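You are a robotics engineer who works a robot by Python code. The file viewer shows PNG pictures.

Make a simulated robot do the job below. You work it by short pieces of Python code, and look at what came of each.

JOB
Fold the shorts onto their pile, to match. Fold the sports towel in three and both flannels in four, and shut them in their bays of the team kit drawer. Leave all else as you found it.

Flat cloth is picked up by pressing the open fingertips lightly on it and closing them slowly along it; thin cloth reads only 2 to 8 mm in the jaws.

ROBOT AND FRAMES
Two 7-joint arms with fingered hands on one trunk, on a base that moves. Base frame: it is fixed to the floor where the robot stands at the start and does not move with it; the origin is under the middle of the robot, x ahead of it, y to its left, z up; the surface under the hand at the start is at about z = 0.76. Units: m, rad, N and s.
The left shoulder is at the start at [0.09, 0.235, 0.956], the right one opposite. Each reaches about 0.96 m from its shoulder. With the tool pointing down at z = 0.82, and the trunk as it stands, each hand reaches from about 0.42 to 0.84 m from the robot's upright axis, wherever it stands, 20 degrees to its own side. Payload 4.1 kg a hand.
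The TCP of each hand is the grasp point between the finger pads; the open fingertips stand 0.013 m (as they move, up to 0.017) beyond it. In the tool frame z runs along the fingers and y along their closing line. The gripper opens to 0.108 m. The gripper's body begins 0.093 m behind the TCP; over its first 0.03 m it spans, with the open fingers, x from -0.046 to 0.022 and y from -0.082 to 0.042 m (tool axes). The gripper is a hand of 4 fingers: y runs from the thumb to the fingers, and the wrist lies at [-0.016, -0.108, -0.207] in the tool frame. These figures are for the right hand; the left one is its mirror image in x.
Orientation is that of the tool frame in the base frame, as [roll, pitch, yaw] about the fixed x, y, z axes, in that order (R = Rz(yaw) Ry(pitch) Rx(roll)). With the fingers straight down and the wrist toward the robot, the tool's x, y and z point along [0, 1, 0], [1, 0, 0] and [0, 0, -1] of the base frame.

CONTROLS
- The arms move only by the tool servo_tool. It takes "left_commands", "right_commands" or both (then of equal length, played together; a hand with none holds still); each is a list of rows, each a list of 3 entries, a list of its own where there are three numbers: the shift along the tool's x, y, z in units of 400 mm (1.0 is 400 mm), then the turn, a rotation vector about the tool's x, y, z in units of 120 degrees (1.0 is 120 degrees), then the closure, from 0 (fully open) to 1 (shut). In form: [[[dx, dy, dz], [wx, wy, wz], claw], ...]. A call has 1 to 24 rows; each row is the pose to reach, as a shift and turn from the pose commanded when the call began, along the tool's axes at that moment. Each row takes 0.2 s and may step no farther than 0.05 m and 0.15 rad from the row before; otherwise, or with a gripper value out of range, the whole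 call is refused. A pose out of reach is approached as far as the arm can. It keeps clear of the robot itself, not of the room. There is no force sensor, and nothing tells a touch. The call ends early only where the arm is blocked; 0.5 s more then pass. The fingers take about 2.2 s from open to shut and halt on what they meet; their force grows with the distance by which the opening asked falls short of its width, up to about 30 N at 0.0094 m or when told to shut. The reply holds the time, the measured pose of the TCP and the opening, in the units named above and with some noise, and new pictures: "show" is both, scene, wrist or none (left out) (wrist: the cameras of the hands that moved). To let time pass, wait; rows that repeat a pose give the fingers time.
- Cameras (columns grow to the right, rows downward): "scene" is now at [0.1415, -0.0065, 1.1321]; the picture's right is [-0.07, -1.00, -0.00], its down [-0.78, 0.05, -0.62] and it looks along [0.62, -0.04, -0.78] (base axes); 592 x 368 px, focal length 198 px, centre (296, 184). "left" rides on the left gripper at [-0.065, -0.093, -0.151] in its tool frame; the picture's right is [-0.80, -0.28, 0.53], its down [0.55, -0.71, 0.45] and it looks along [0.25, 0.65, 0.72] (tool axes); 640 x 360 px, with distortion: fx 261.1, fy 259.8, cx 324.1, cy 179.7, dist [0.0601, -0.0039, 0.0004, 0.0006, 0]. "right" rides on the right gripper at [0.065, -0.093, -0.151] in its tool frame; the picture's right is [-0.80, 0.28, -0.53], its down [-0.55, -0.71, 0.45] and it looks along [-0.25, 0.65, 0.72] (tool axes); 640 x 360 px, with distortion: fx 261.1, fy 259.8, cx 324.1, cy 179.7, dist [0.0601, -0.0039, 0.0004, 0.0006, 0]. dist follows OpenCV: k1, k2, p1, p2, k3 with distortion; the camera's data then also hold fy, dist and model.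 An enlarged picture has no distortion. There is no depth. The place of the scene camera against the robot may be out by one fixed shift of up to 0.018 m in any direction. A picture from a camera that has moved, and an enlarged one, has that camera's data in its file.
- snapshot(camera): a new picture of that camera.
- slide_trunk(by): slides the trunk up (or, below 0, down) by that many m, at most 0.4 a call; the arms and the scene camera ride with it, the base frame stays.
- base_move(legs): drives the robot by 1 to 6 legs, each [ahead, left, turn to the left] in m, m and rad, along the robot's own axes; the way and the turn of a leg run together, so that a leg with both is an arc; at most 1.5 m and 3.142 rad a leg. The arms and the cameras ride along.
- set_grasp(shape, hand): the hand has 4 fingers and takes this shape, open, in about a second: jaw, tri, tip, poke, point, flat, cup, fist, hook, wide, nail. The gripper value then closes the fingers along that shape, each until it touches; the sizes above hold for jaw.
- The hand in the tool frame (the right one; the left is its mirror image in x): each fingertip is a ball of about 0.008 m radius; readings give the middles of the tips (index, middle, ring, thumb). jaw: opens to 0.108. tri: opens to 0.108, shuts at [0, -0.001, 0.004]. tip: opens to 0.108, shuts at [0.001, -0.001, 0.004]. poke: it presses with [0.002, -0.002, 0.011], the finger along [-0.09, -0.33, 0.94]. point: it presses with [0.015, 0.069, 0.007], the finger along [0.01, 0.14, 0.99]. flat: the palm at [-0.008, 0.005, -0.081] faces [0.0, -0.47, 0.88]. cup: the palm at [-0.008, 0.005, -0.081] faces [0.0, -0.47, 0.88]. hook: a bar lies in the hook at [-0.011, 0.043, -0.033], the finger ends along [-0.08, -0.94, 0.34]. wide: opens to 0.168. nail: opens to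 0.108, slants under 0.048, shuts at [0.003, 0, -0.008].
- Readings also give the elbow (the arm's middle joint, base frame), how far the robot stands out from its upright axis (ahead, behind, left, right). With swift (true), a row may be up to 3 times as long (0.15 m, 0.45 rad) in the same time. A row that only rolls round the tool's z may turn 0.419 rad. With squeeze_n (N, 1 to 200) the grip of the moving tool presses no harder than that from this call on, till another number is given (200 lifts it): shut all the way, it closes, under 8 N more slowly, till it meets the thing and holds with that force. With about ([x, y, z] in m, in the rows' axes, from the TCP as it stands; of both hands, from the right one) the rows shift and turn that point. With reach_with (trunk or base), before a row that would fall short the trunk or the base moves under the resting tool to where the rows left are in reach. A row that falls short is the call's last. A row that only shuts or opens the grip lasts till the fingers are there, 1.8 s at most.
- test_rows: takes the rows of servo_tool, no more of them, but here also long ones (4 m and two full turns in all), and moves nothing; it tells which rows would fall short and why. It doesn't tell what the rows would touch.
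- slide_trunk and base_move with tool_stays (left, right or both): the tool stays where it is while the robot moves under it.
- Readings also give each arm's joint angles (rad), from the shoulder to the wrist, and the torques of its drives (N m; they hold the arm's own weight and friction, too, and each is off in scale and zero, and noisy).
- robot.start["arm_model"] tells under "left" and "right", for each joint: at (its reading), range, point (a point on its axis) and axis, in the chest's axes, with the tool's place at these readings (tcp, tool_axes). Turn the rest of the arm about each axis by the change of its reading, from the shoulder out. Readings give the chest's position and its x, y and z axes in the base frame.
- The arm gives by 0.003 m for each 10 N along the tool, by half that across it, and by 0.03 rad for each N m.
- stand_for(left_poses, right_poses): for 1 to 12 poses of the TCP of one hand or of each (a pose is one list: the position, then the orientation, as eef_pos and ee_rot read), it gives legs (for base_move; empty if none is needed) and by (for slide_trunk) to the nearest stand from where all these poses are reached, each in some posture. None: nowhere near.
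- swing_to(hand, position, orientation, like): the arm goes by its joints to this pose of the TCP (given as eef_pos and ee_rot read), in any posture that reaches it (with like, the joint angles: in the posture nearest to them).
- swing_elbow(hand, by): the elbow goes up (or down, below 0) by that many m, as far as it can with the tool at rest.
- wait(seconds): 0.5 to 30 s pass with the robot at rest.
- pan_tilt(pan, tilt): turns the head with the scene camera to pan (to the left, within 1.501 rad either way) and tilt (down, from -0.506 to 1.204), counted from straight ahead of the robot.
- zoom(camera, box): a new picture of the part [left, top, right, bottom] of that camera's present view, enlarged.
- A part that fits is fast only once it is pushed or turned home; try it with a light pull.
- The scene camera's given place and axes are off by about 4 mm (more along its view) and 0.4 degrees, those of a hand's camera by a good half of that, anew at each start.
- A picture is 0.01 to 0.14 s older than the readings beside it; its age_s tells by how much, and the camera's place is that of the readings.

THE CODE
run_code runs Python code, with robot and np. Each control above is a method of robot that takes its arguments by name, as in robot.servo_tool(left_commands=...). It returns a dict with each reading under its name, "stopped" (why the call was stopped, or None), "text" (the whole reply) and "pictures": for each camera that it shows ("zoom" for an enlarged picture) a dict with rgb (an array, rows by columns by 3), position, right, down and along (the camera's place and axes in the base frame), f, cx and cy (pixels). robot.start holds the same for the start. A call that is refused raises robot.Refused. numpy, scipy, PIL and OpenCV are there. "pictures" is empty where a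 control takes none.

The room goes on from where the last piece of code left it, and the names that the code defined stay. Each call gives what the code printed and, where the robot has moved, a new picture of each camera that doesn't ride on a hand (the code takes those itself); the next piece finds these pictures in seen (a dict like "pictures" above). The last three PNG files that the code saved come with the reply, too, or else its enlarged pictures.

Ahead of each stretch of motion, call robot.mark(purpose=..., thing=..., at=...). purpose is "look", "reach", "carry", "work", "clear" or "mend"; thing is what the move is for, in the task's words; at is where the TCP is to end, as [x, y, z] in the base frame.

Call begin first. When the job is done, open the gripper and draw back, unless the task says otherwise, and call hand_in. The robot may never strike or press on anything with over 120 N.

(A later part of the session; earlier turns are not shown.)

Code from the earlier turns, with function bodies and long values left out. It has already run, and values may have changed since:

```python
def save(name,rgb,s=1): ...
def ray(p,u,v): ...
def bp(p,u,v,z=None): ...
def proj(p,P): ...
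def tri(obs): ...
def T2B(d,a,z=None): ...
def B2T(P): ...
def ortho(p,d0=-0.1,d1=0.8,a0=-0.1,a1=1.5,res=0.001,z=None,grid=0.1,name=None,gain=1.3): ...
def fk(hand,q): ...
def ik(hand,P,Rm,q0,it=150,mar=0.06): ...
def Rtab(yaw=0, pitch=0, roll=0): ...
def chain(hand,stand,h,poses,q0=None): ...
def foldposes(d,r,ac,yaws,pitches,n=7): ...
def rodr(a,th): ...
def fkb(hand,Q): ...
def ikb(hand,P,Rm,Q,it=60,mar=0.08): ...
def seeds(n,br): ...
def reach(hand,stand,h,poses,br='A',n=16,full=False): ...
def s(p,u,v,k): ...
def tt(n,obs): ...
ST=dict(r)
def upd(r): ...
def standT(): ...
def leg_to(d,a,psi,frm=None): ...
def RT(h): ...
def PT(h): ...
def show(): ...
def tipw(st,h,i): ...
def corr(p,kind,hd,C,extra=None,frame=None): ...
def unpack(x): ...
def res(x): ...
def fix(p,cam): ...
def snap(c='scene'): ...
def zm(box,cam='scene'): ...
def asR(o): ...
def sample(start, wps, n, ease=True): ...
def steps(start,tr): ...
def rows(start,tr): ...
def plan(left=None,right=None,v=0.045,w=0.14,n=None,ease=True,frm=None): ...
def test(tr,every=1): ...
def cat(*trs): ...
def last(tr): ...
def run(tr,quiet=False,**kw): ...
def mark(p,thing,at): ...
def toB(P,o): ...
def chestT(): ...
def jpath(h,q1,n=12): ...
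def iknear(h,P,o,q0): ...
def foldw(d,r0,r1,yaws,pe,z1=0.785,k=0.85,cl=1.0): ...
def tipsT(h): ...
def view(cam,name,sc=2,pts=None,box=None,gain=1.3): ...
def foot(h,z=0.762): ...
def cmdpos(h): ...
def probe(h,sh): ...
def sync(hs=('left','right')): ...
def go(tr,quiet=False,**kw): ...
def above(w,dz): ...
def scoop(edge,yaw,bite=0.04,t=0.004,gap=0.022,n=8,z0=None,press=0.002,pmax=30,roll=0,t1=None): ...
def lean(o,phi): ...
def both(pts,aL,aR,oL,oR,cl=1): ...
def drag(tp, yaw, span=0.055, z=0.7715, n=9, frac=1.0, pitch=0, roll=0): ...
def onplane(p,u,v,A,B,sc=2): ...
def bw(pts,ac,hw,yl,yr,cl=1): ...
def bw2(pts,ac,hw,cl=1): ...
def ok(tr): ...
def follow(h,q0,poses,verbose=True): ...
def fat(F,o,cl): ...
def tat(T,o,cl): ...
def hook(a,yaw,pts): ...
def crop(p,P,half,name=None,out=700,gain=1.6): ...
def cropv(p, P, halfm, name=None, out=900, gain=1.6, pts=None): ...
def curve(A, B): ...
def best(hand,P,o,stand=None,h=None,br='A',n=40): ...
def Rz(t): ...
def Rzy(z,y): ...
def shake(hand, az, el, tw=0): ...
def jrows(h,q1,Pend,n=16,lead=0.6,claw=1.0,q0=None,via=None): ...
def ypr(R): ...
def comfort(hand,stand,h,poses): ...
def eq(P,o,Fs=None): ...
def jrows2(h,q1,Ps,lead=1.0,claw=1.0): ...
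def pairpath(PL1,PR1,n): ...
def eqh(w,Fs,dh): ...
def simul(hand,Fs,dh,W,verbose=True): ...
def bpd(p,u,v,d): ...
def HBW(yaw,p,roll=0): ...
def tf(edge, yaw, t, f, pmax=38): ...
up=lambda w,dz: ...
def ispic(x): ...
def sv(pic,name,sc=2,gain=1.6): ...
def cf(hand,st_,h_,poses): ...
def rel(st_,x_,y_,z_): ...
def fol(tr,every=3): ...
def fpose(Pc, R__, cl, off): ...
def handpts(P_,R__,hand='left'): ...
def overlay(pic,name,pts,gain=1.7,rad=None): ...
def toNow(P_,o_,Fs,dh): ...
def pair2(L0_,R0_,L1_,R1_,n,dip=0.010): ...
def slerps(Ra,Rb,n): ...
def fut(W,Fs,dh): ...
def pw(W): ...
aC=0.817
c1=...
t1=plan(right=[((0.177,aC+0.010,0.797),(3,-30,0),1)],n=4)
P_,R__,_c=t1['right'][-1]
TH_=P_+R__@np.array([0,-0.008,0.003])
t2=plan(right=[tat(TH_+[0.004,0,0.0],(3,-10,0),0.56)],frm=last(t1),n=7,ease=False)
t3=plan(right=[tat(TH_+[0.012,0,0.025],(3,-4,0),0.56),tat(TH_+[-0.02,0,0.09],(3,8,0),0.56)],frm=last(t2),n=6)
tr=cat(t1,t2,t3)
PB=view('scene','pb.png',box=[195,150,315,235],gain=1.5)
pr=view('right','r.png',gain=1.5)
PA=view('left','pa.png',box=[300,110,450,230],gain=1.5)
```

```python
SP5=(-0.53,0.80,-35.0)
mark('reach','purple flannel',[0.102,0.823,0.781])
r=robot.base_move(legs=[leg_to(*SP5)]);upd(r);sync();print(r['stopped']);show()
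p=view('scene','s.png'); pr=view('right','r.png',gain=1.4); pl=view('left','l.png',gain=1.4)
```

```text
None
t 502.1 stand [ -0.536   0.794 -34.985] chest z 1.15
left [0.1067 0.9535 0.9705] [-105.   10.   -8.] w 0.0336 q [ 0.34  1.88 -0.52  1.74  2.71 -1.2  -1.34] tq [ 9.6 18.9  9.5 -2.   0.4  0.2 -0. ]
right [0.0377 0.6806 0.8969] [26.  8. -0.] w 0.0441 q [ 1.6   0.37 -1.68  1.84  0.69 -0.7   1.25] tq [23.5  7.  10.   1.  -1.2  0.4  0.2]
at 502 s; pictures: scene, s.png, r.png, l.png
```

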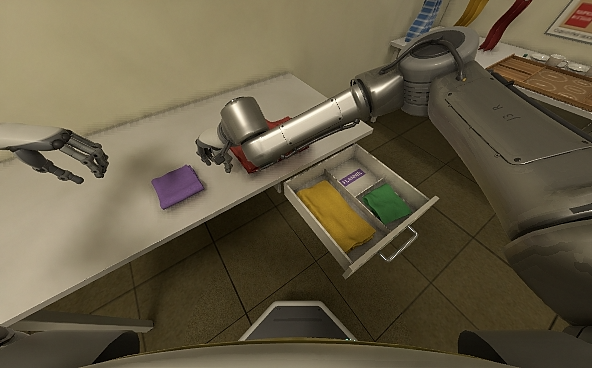

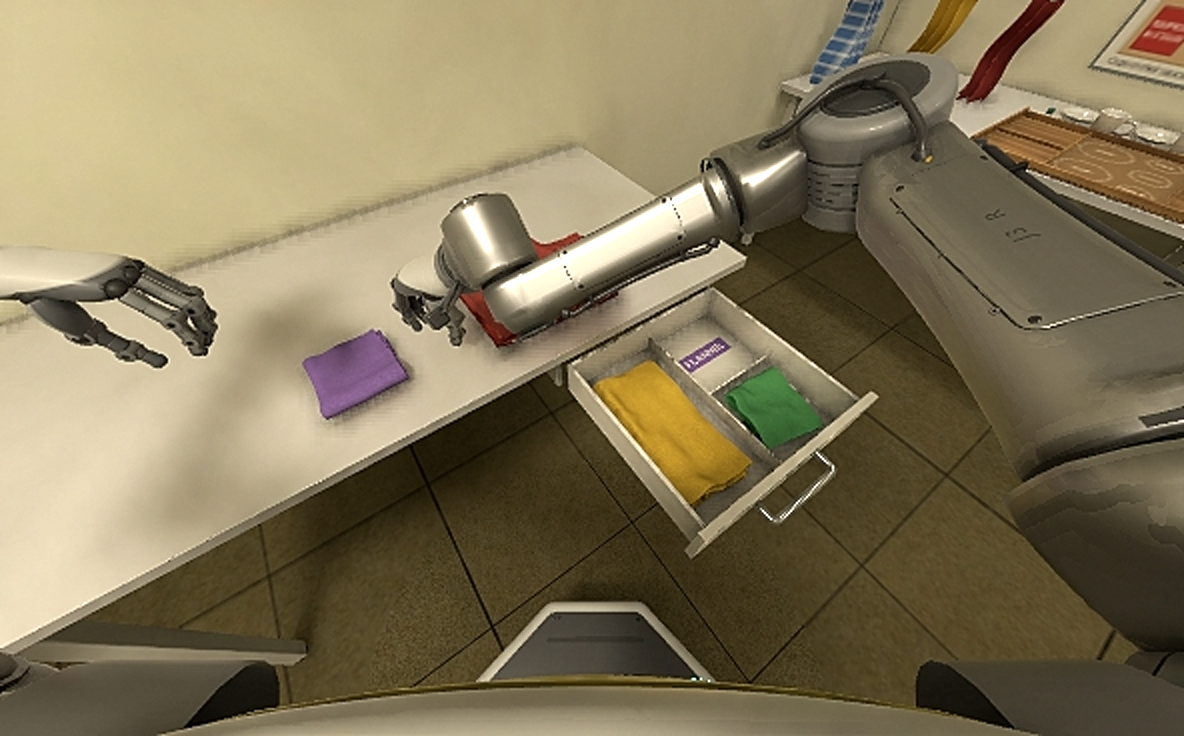

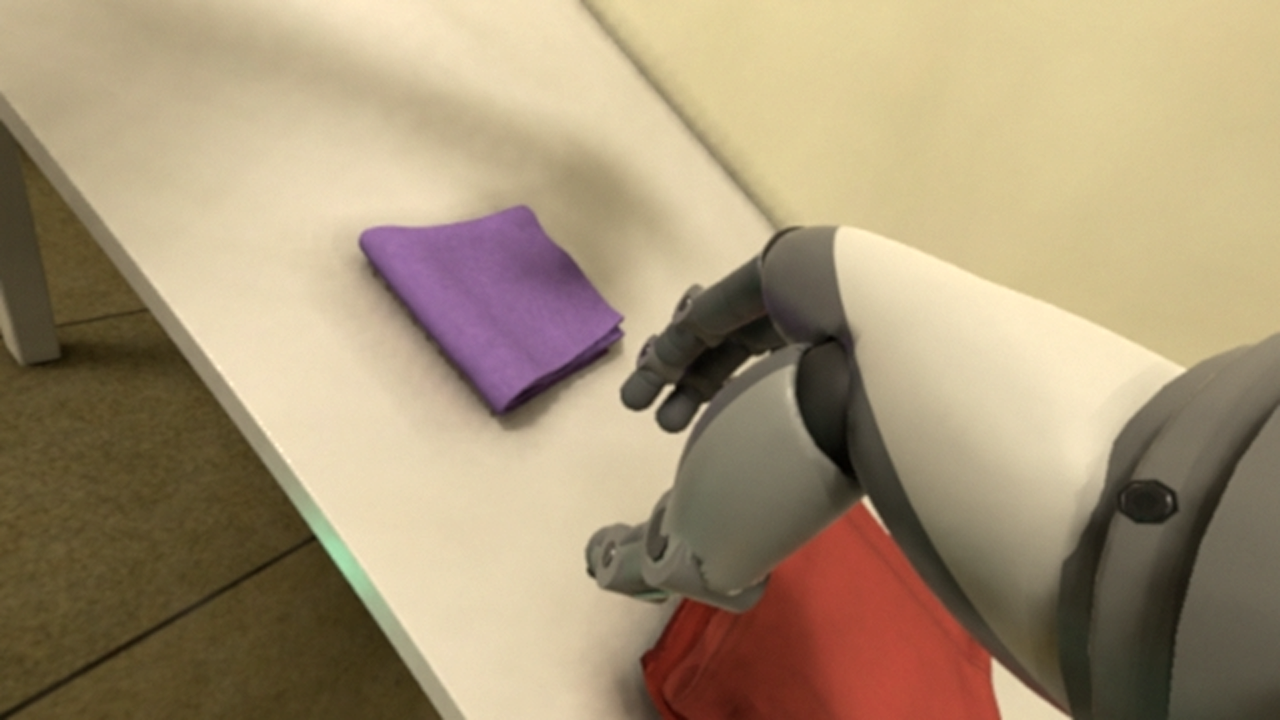

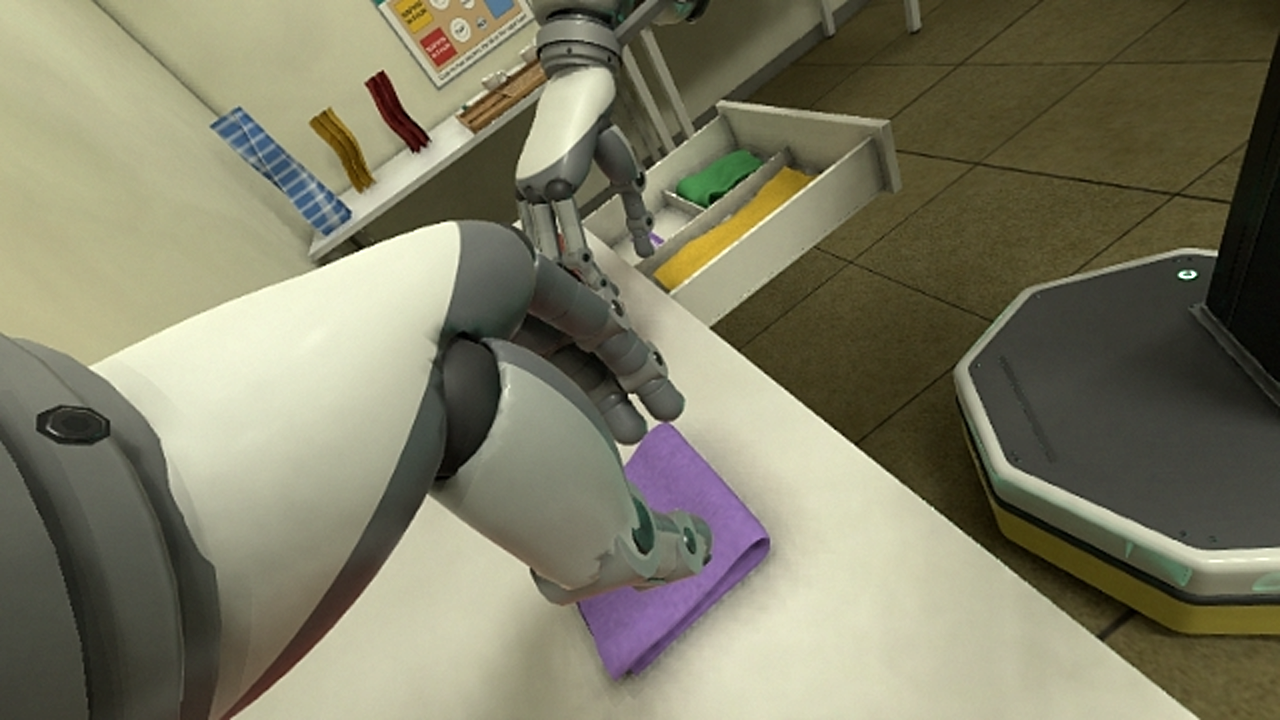

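```python
tt('spine L',[s(p,325,417,2),s(pr,361,243,2),s(pl,768,541,2)])
tt('spine R',[s(p,409,375,2),s(pr,500,410,2),s(pl,668,424,2)])
PB=view('scene','pb.png',box=[310,135,430,235],gain=1.3)
o=ortho(PB,-0.42,0.04,0.04,0.34,0.0005,z=0.633,grid=0.02,name='o.png')
eG=[0.0895,0.8225]; YW=1.0
PKa=[up(tf(eG,YW,(-0.016,0.7705),(0.036,0.792)),0.05), tf(eG,YW,(-0.014,0.7705),(0.034,0.789))]
PKb=[tf(eG,YW,(0.002,0.7705),(0.028,0.787))]
pw(PKa+PKb)
```

```text
spine L [0.0895 0.8863 0.7775] [[np.float64(0.8), np.float64(-0.2)], [np.float64(-2.3), np.float64(-1.7)], [np.float64(-1.1), np.float64(0.6)]]
spine R [0.0902 0.7498 0.7841] [[np.float64(-0.3), np.float64(-0.3)], [np.float64(0.4), np.float64(0.7)], [np.float64(0.7), np.float64(0.1)]]
  tcp [0.0984 0.8227 0.834 ] thumb [0.0735 0.8222 0.8205] [ 1. 22. -0.] 0.63
  tcp [0.0984 0.8227 0.7825] thumb [0.0755 0.8223 0.7705] [ 1. 21. -0.] 0.67
  tcp [0.1029 0.8227 0.7813] thumb [0.0915 0.8225 0.7705] [ 1. 32.  0.] 0.86
at 502 s; pictures: pb.png, o.png
```

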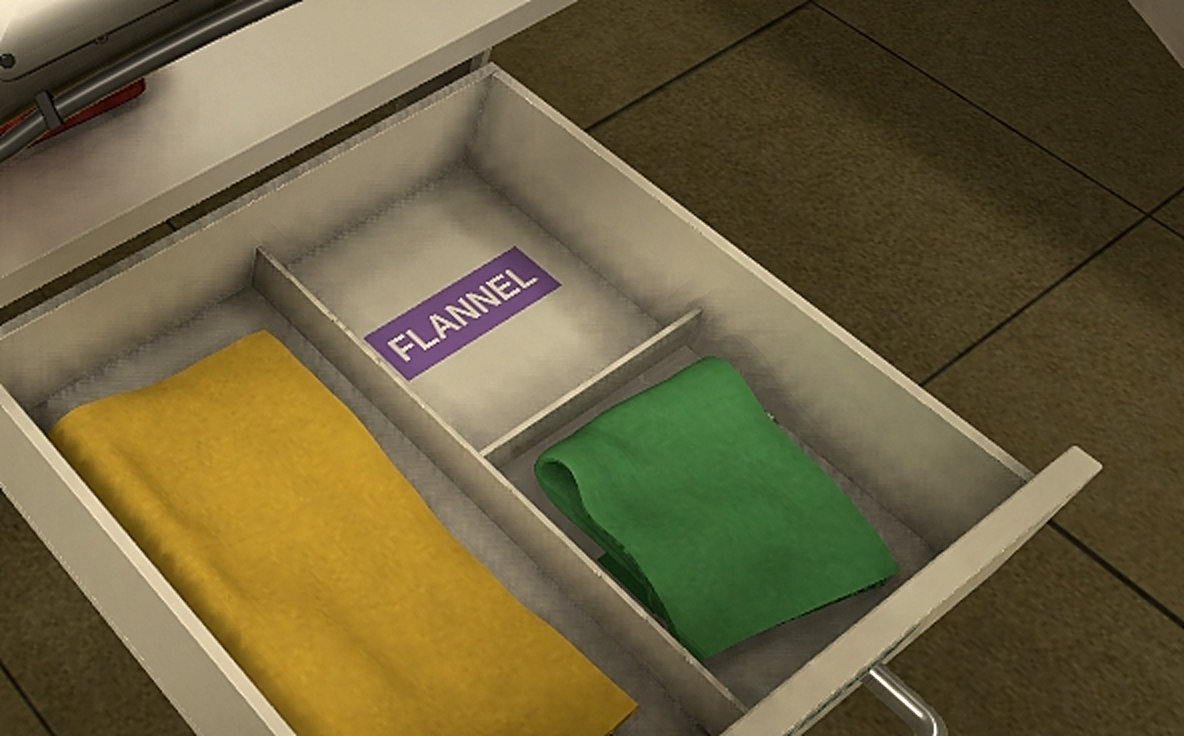

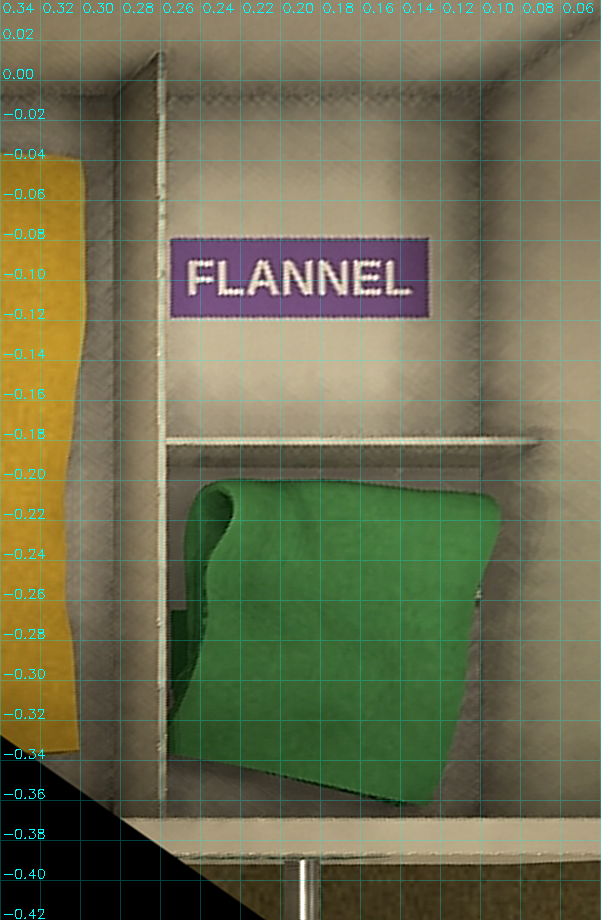

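```python
eG=[0.0895,0.820]
PKa=[up(tf(eG,YW,(-0.016,0.7705),(0.036,0.792)),0.05), tf(eG,YW,(-0.014,0.7705),(0.034,0.789))]
PKb=[tf(eG,YW,(0.002,0.7705),(0.028,0.787))]
t1=plan(right=PKa,n=12)
t2=plan(right=PKb,frm=last(t1),n=6,ease=False)
Pc,Rc_,_c=t2['right'][-1]
t3=plan(right=[(Pc,Rc_,1.0)],frm=last(t2),n=4,ease=False); t3=cat(t3,{'right':[t3['right'][-1]]})
aB=0.19
CAR=[((0.108,0.818,0.83),(1,30,0),1),((0.10,0.80,0.925),(1,22,0),1),((-0.02,0.70,0.955),(1,18,0),1),((-0.10,0.45,0.93),(0,16,0),1),((-0.095,0.24,0.875),(0,15,0),1),((-0.07,aB,0.795),(0,15,0),1)]
t4=plan(right=CAR,frm=last(t3),n=22)
LAY=[((-0.055,aB,0.772),(0,15,0),1),((-0.08,aB,0.748),(0,20,0),1),((-0.122,aB,0.712),(0,25,0),1),((-0.150,aB,0.678),(0,28,0),1),((-0.160,aB,0.660),(0,30,0),1)]
t5=plan(right=LAY,frm=last(t4),n=12)
full_=cat(t1,t2,t3,t4,t5); fol(full_,6); r_=test(full_,every=3)
go(t1,quiet=True)
go(cat(t2,t3),squeeze_n=15)
print(tipsT('right'))
PC=view('right','pc.png',box=[170,110,440,330],gain=1.5)
PA=view('left','pa.png',box=[290,150,440,350],gain=1.3)
```

```text
right worst 0.0
[[ 1.55  0.33 -1.63  1.82  0.67 -0.76  1.23]
 [ 1.28 -0.11 -1.51  1.46  0.21 -1.12  1.44]
 [ 1.03 -0.23 -1.51  1.24 -0.09 -1.08  1.46]
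 [ 0.85 -0.25 -1.45  1.18 -0.43 -0.98  1.47]
 [ 0.85 -0.27 -1.34  1.25 -0.36 -1.03  1.3 ]
 [ 1.08 -0.02 -1.21  1.89  0.14 -1.55  1.16]
 [ 0.96  0.54 -1.15  2.37  0.29 -1.5   1.15]
 [ 0.81  1.02 -0.99  2.21  0.57 -0.93  0.88]
 [ 0.78  1.01 -1.05  1.73  0.83 -0.52  0.47]
 [ 0.59  0.92 -0.95  1.63  0.71 -0.35  0.39]
 [ 0.33  0.89 -0.86  1.56  0.6  -0.03  0.29]
 [ 0.32  0.88 -0.86  1.54  0.6  -0.01  0.29]]
21 of 62 rows: every row is in reach
right fingertips at the last pose, as now bent (base frame): [[0.295, -0.062, 0.672], [0.289, -0.08, 0.672], [0.281, -0.095, 0.676], [0.239, -0.053, 0.641]]
11 rows; err mm {'right': ([0.7, 0.4, -0.4], 0.1)}
t 508.0 stand [ -0.536   0.795 -34.985] chest z 1.1504
left [0.1063 0.9513 0.9717] [-105.   10.   -8.] w 0.0336 q [ 0.35  1.88 -0.52  1.75  2.71 -1.19 -1.33] tq [ 9.2 18.5 10.1 -2.3  0.5  0.  -0. ]
right [0.1036 0.8206 0.7809] [ 1. 32. -0.] w 0.0135 q [ 1.25 -0.2  -1.82  1.25 -0.13 -1.1   1.92] tq [18.5 -2.2  7.6  2.7 -0.9 -0.4  0.2]
[[0.11719156 0.8285016  0.78462109]
 [0.11845781 0.81142051 0.7858632 ]
 [0.11371751 0.79374469 0.78613694]
 [0.0987871  0.82160518 0.77610022]]
at 508 s; pictures: scene, pc.png, pa.png
```

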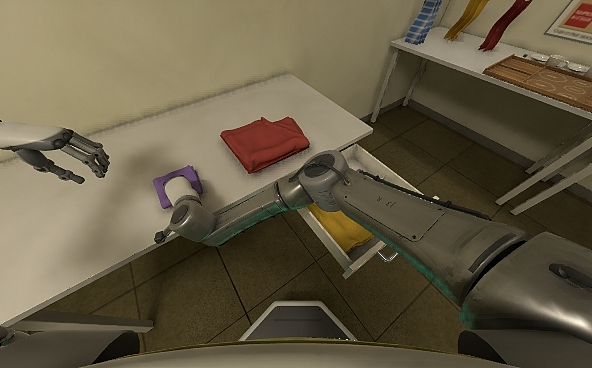

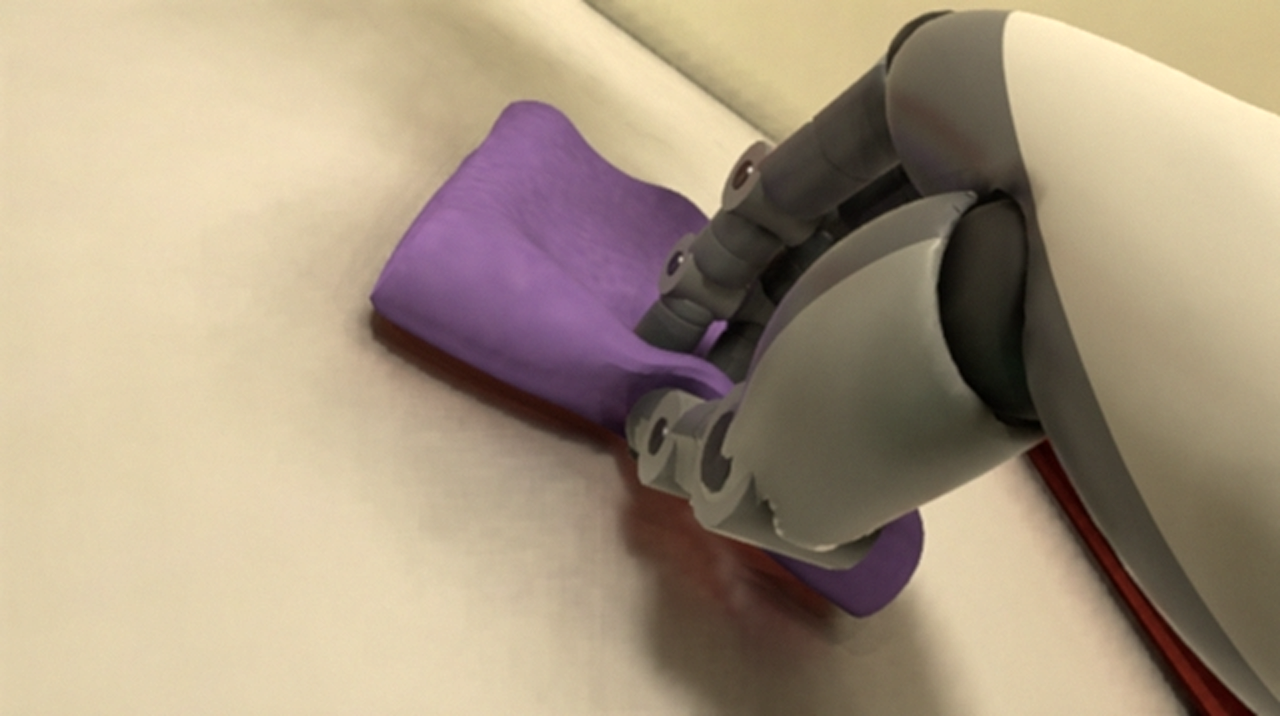

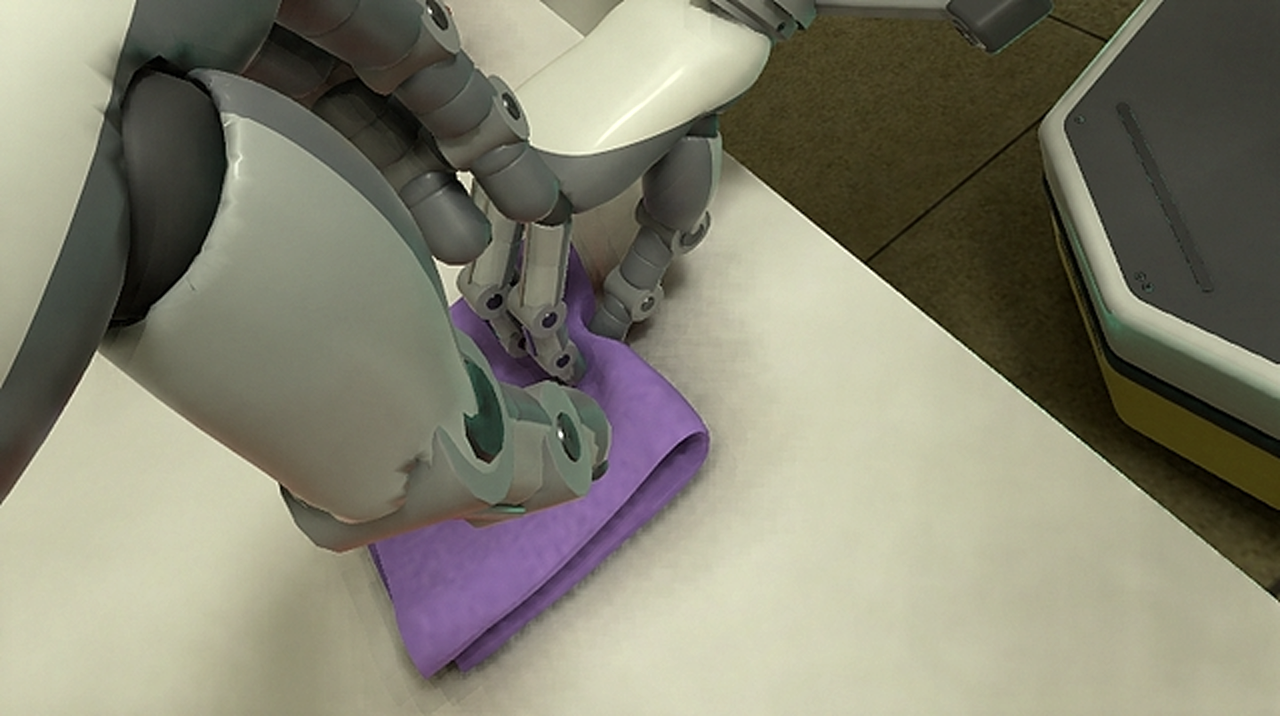

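```python
mark('carry','purple flannel',[-0.16,aB,0.66])
t4a=plan(right=[((0.110,0.819,0.83),(1,30,0),1),((0.105,0.805,0.925),(1,23,0),1)],n=7)
go(t4a,quiet=True)
w_=ST['right_gripper_width']; print('w',w_)
pa_=view('scene','pb0.png',box=[120,110,260,220],gain=1.3)
if w_>0.008:
    t4=plan(right=[((0.045,0.69,0.985),(1,19,0),1),((-0.02,0.50,0.99),(0,17,0),1),((-0.09,0.28,0.905),(0,15,0),1),((-0.075,aB,0.80),(0,15,0),1)],n=19)
    go(t4)
    PC=view('right','r.png',gain=1.4)
    PB=view('scene','pb.png',box=[300,125,420,225],gain=1.3)
```

```text
w 0.009
20 rows; err mm {'right': ([-1.9, -0.9, 1.4], 0.3)}
t 516.4 stand [ -0.536   0.795 -34.985] chest z 1.1483
left [0.1062 0.9509 0.9717] [-105.   10.   -8.] w 0.0336 q [ 0.39  1.89 -0.56  1.74  2.72 -1.2  -1.34] tq [ 9.1 18.3  9.3 -2.4  0.4  0.  -0.1]
right [-0.0769  0.1891  0.8014] [-0. 15. -0.] w 0.0082 q [ 1.13  1.11 -1.66  1.64  0.27 -0.18  1.28] tq [23.6 11.   9.4  1.5 -0.5  0.2  0.2]
at 517 s; pictures: scene, pb0.png, r.png, pb.png
```

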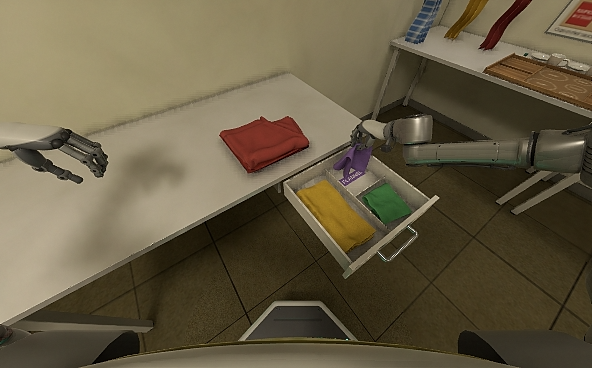

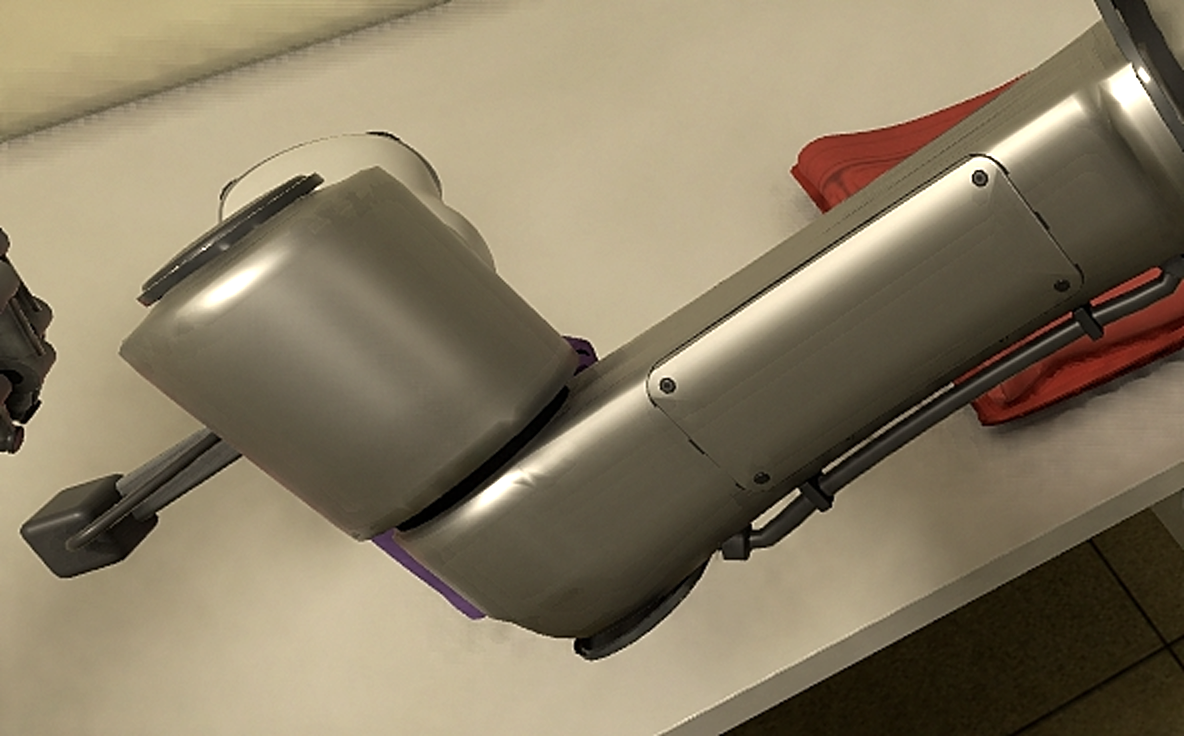

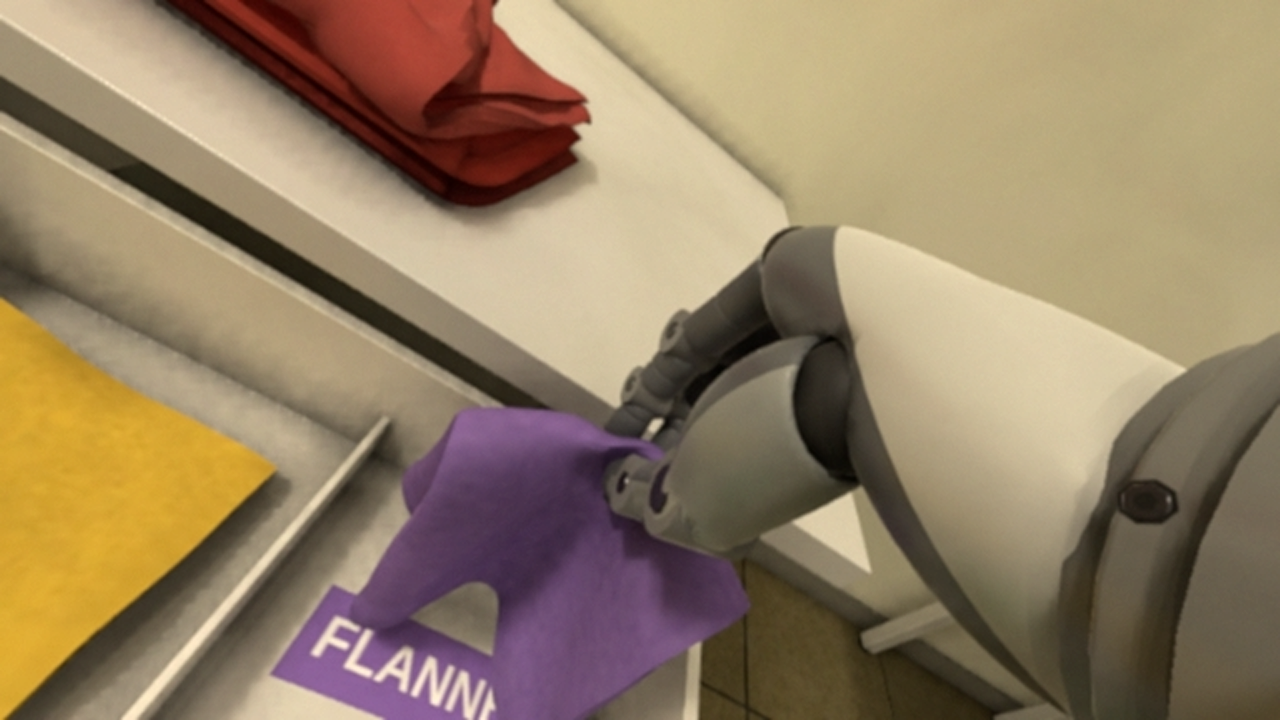

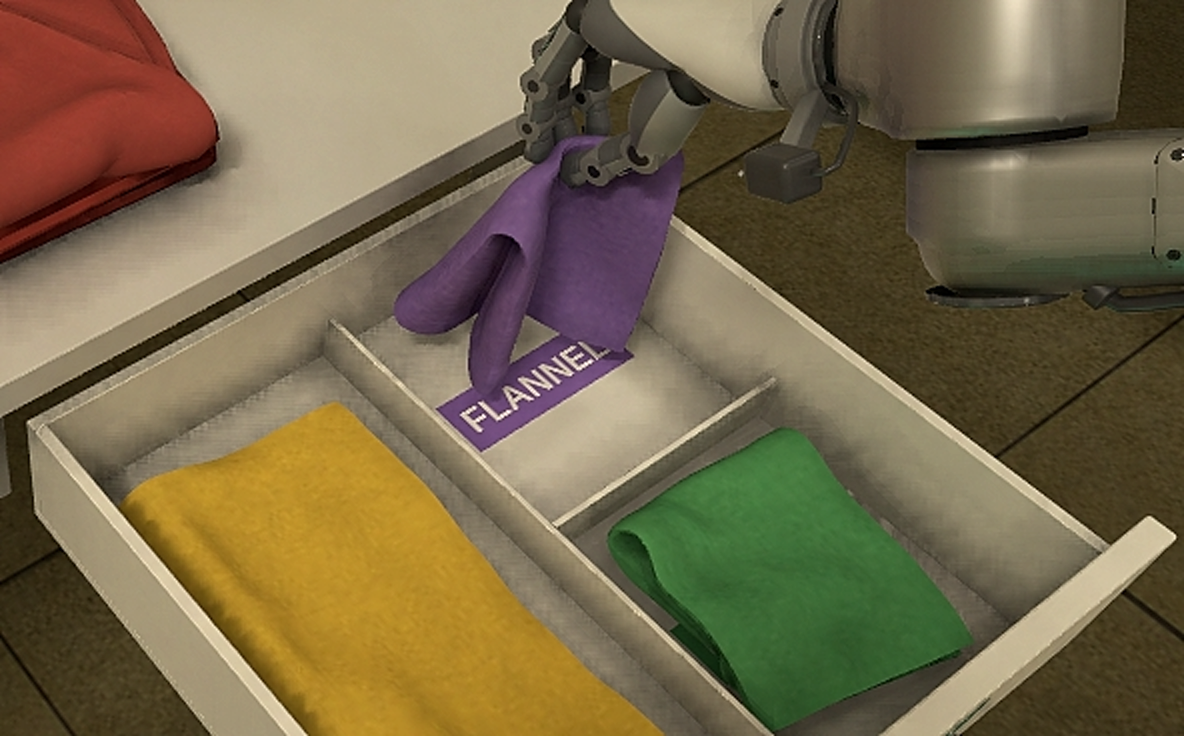

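```python
tt('lower L',[s(PB,486,397,2),s(PC,364,620,2)])
tt('upper L',[s(PB,405,320,2),s(PC,406,495,2)])
tt('spine L',[s(PB,500,232,2),s(PC,460,412,2)])
tt('spine R',[s(PB,683,158,2),s(PC,748,600,2)])
tt('arch',[s(PB,528,315,2),s(PC,482,582,2)])
print([np.round(B2T(bp(PB,625/2,355/2,z_)),3) for z_ in (0.66,0.675,0.69)])
PA=view('left','l.png',gain=1.3)
```

```text
lower L [-0.0936  0.2317  0.6457] [[np.float64(-1.4), np.float64(-1.6)], [np.float64(-1.6), np.float64(3.0)]]
upper L [-0.039   0.2479  0.6683] [[np.float64(1.0), np.float64(2.1)], [np.float64(1.9), np.float64(-2.5)]]
spine L [-0.0886  0.2529  0.7906] [[np.float64(-0.3), np.float64(-1.3)], [np.float64(-1.7), np.float64(1.5)]]
spine R [-0.1195  0.1607  0.818 ] [[np.float64(1.2), np.float64(-3.1)], [np.float64(-5.4), np.float64(1.9)]]
arch [-0.0825  0.2006  0.6915] [[np.float64(-1.9), np.float64(-3.3)], [np.float64(-3.0), np.float64(5.0)]]
[array([-0.128,  0.153,  0.66 ]), array([-0.134,  0.165,  0.675]), array([-0.141,  0.178,  0.69 ])]
at 517 s; pictures: l.png
```

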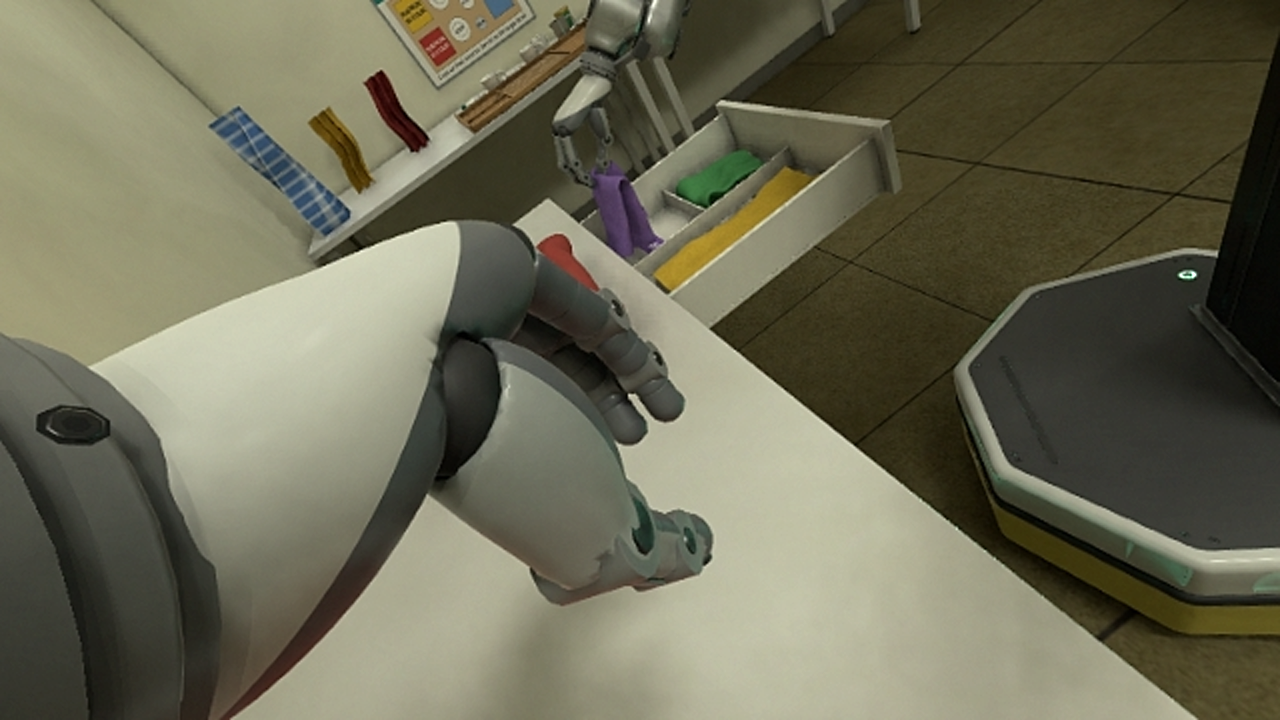

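```python
PA=view('left','pa.png',box=[265,70,365,140],gain=1.5)
PB=view('scene','pb.png',box=[325,135,390,190],gain=1.8)
PC=view('right','pc.png',box=[150,190,400,360],gain=1.8)
```

```text
at 517 s; pictures: pa.png, pb.png, pc.png
```

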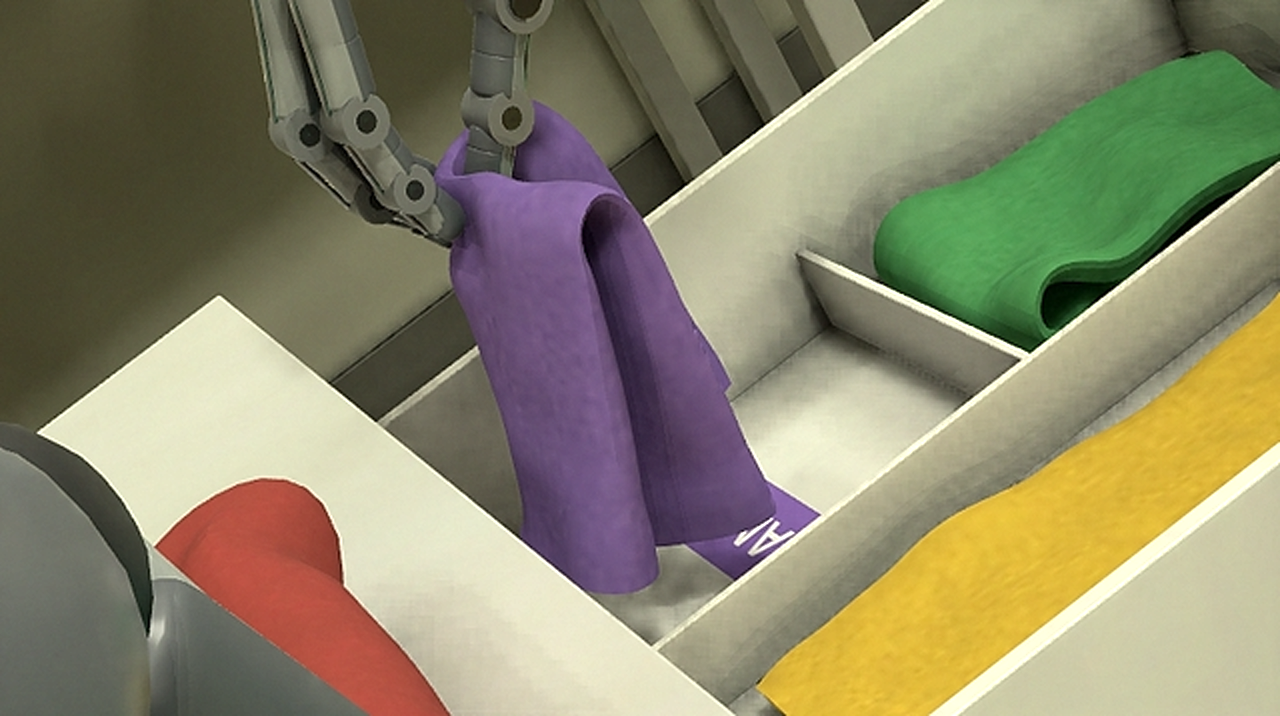

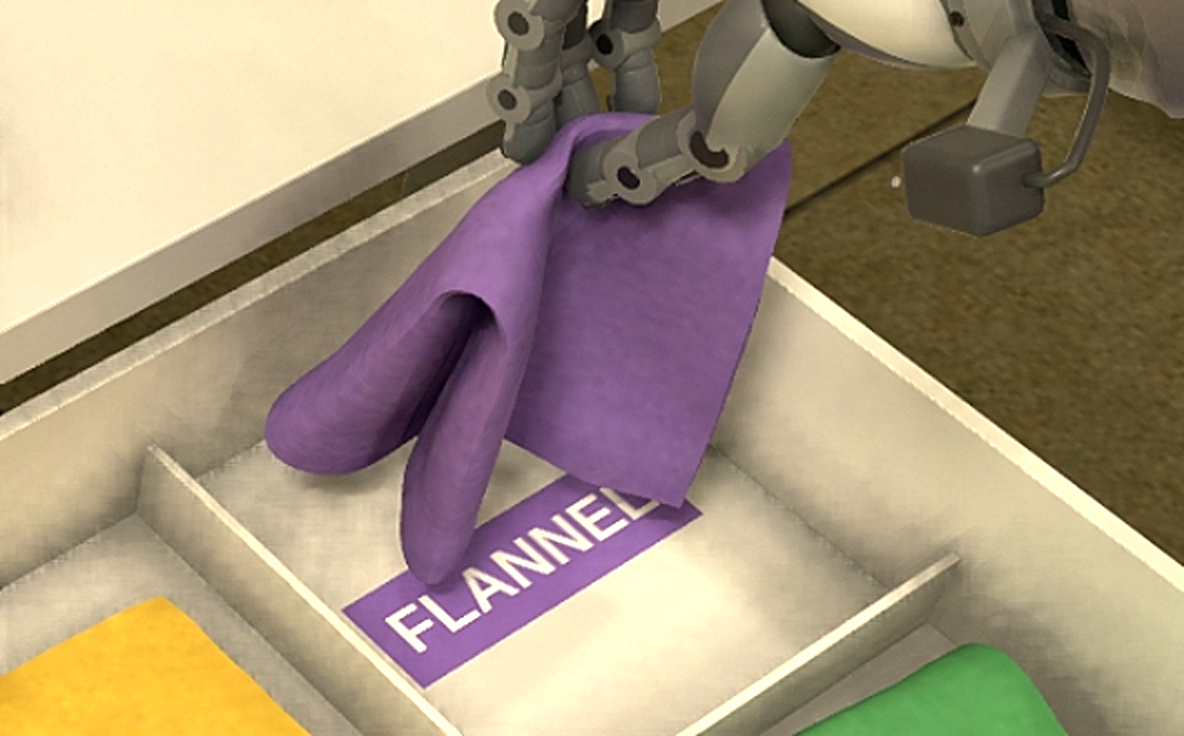

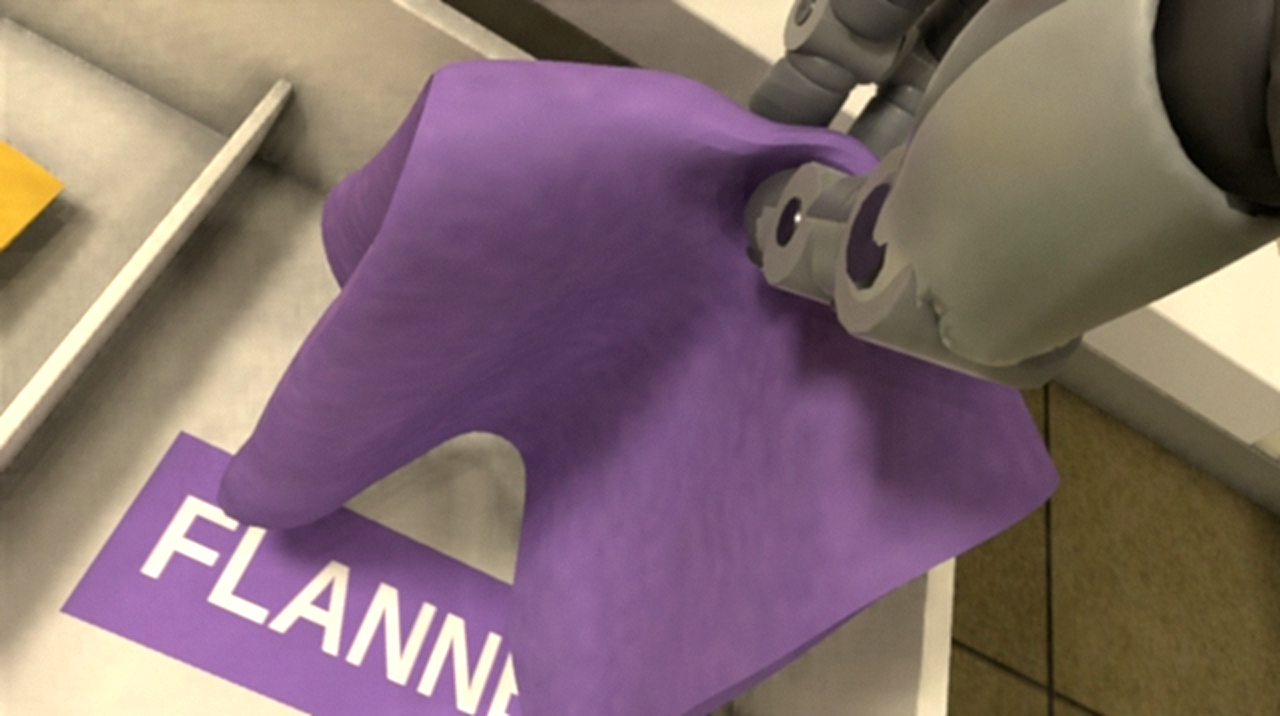

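```python
YB=8
W_=[((-0.16,aB,0.832),(4,10,0),1),((-0.245,aB,0.830),(YB,5,0),1),((-0.255,aB,0.815),(YB,3,0),1),((-0.215,aB,0.785),(YB,0,0),1),((-0.16,aB,0.755),(YB,0,0),1),((-0.11,aB,0.722),(YB,4,0),1),((-0.075,aB,0.695),(YB,10,0),1)]
t5=plan(right=W_,n=20)
fol(t5,5)
go(t5)
PA=view('left','pa.png',box=[265,70,385,150],gain=1.5)
PB=view('scene','pb.png',box=[315,135,425,225],gain=1.6)
PC=view('right','r.png',gain=1.5)
```

```text
right worst 0.0
[[ 1.14  1.12 -1.67  1.65  0.32 -0.17  1.24]
 [ 1.3   1.36 -1.88  1.92  0.59 -0.14  0.95]
 [ 1.35  1.37 -1.98  1.97  0.9  -0.19  0.62]
 [ 1.14  1.09 -1.68  1.68  1.12 -0.29  0.38]
 [ 0.99  0.93 -1.5   1.46  1.16 -0.21  0.21]]
20 rows; err mm {'right': ([-1.5, -1.7, 1.1], 0.2)}
t 521.9 stand [ -0.536   0.795 -34.985] chest z 1.1483
left [0.1064 0.9511 0.9717] [-105.   10.   -8.] w 0.0336 q [ 0.39  1.89 -0.56  1.74  2.72 -1.2  -1.34] tq [ 9.5 18.2  9.6 -1.9  0.4  0.1 -0. ]
right [-0.0765  0.1883  0.6961] [ 8. 10. -0.] w 0.0083 q [ 1.1   0.94 -1.8   1.37  0.43  0.04  1.06] tq [24.5 10.9  8.2  0.9 -0.3  0.4  0.2]
at 522 s; pictures: scene, pa.png, pb.png, r.png
```

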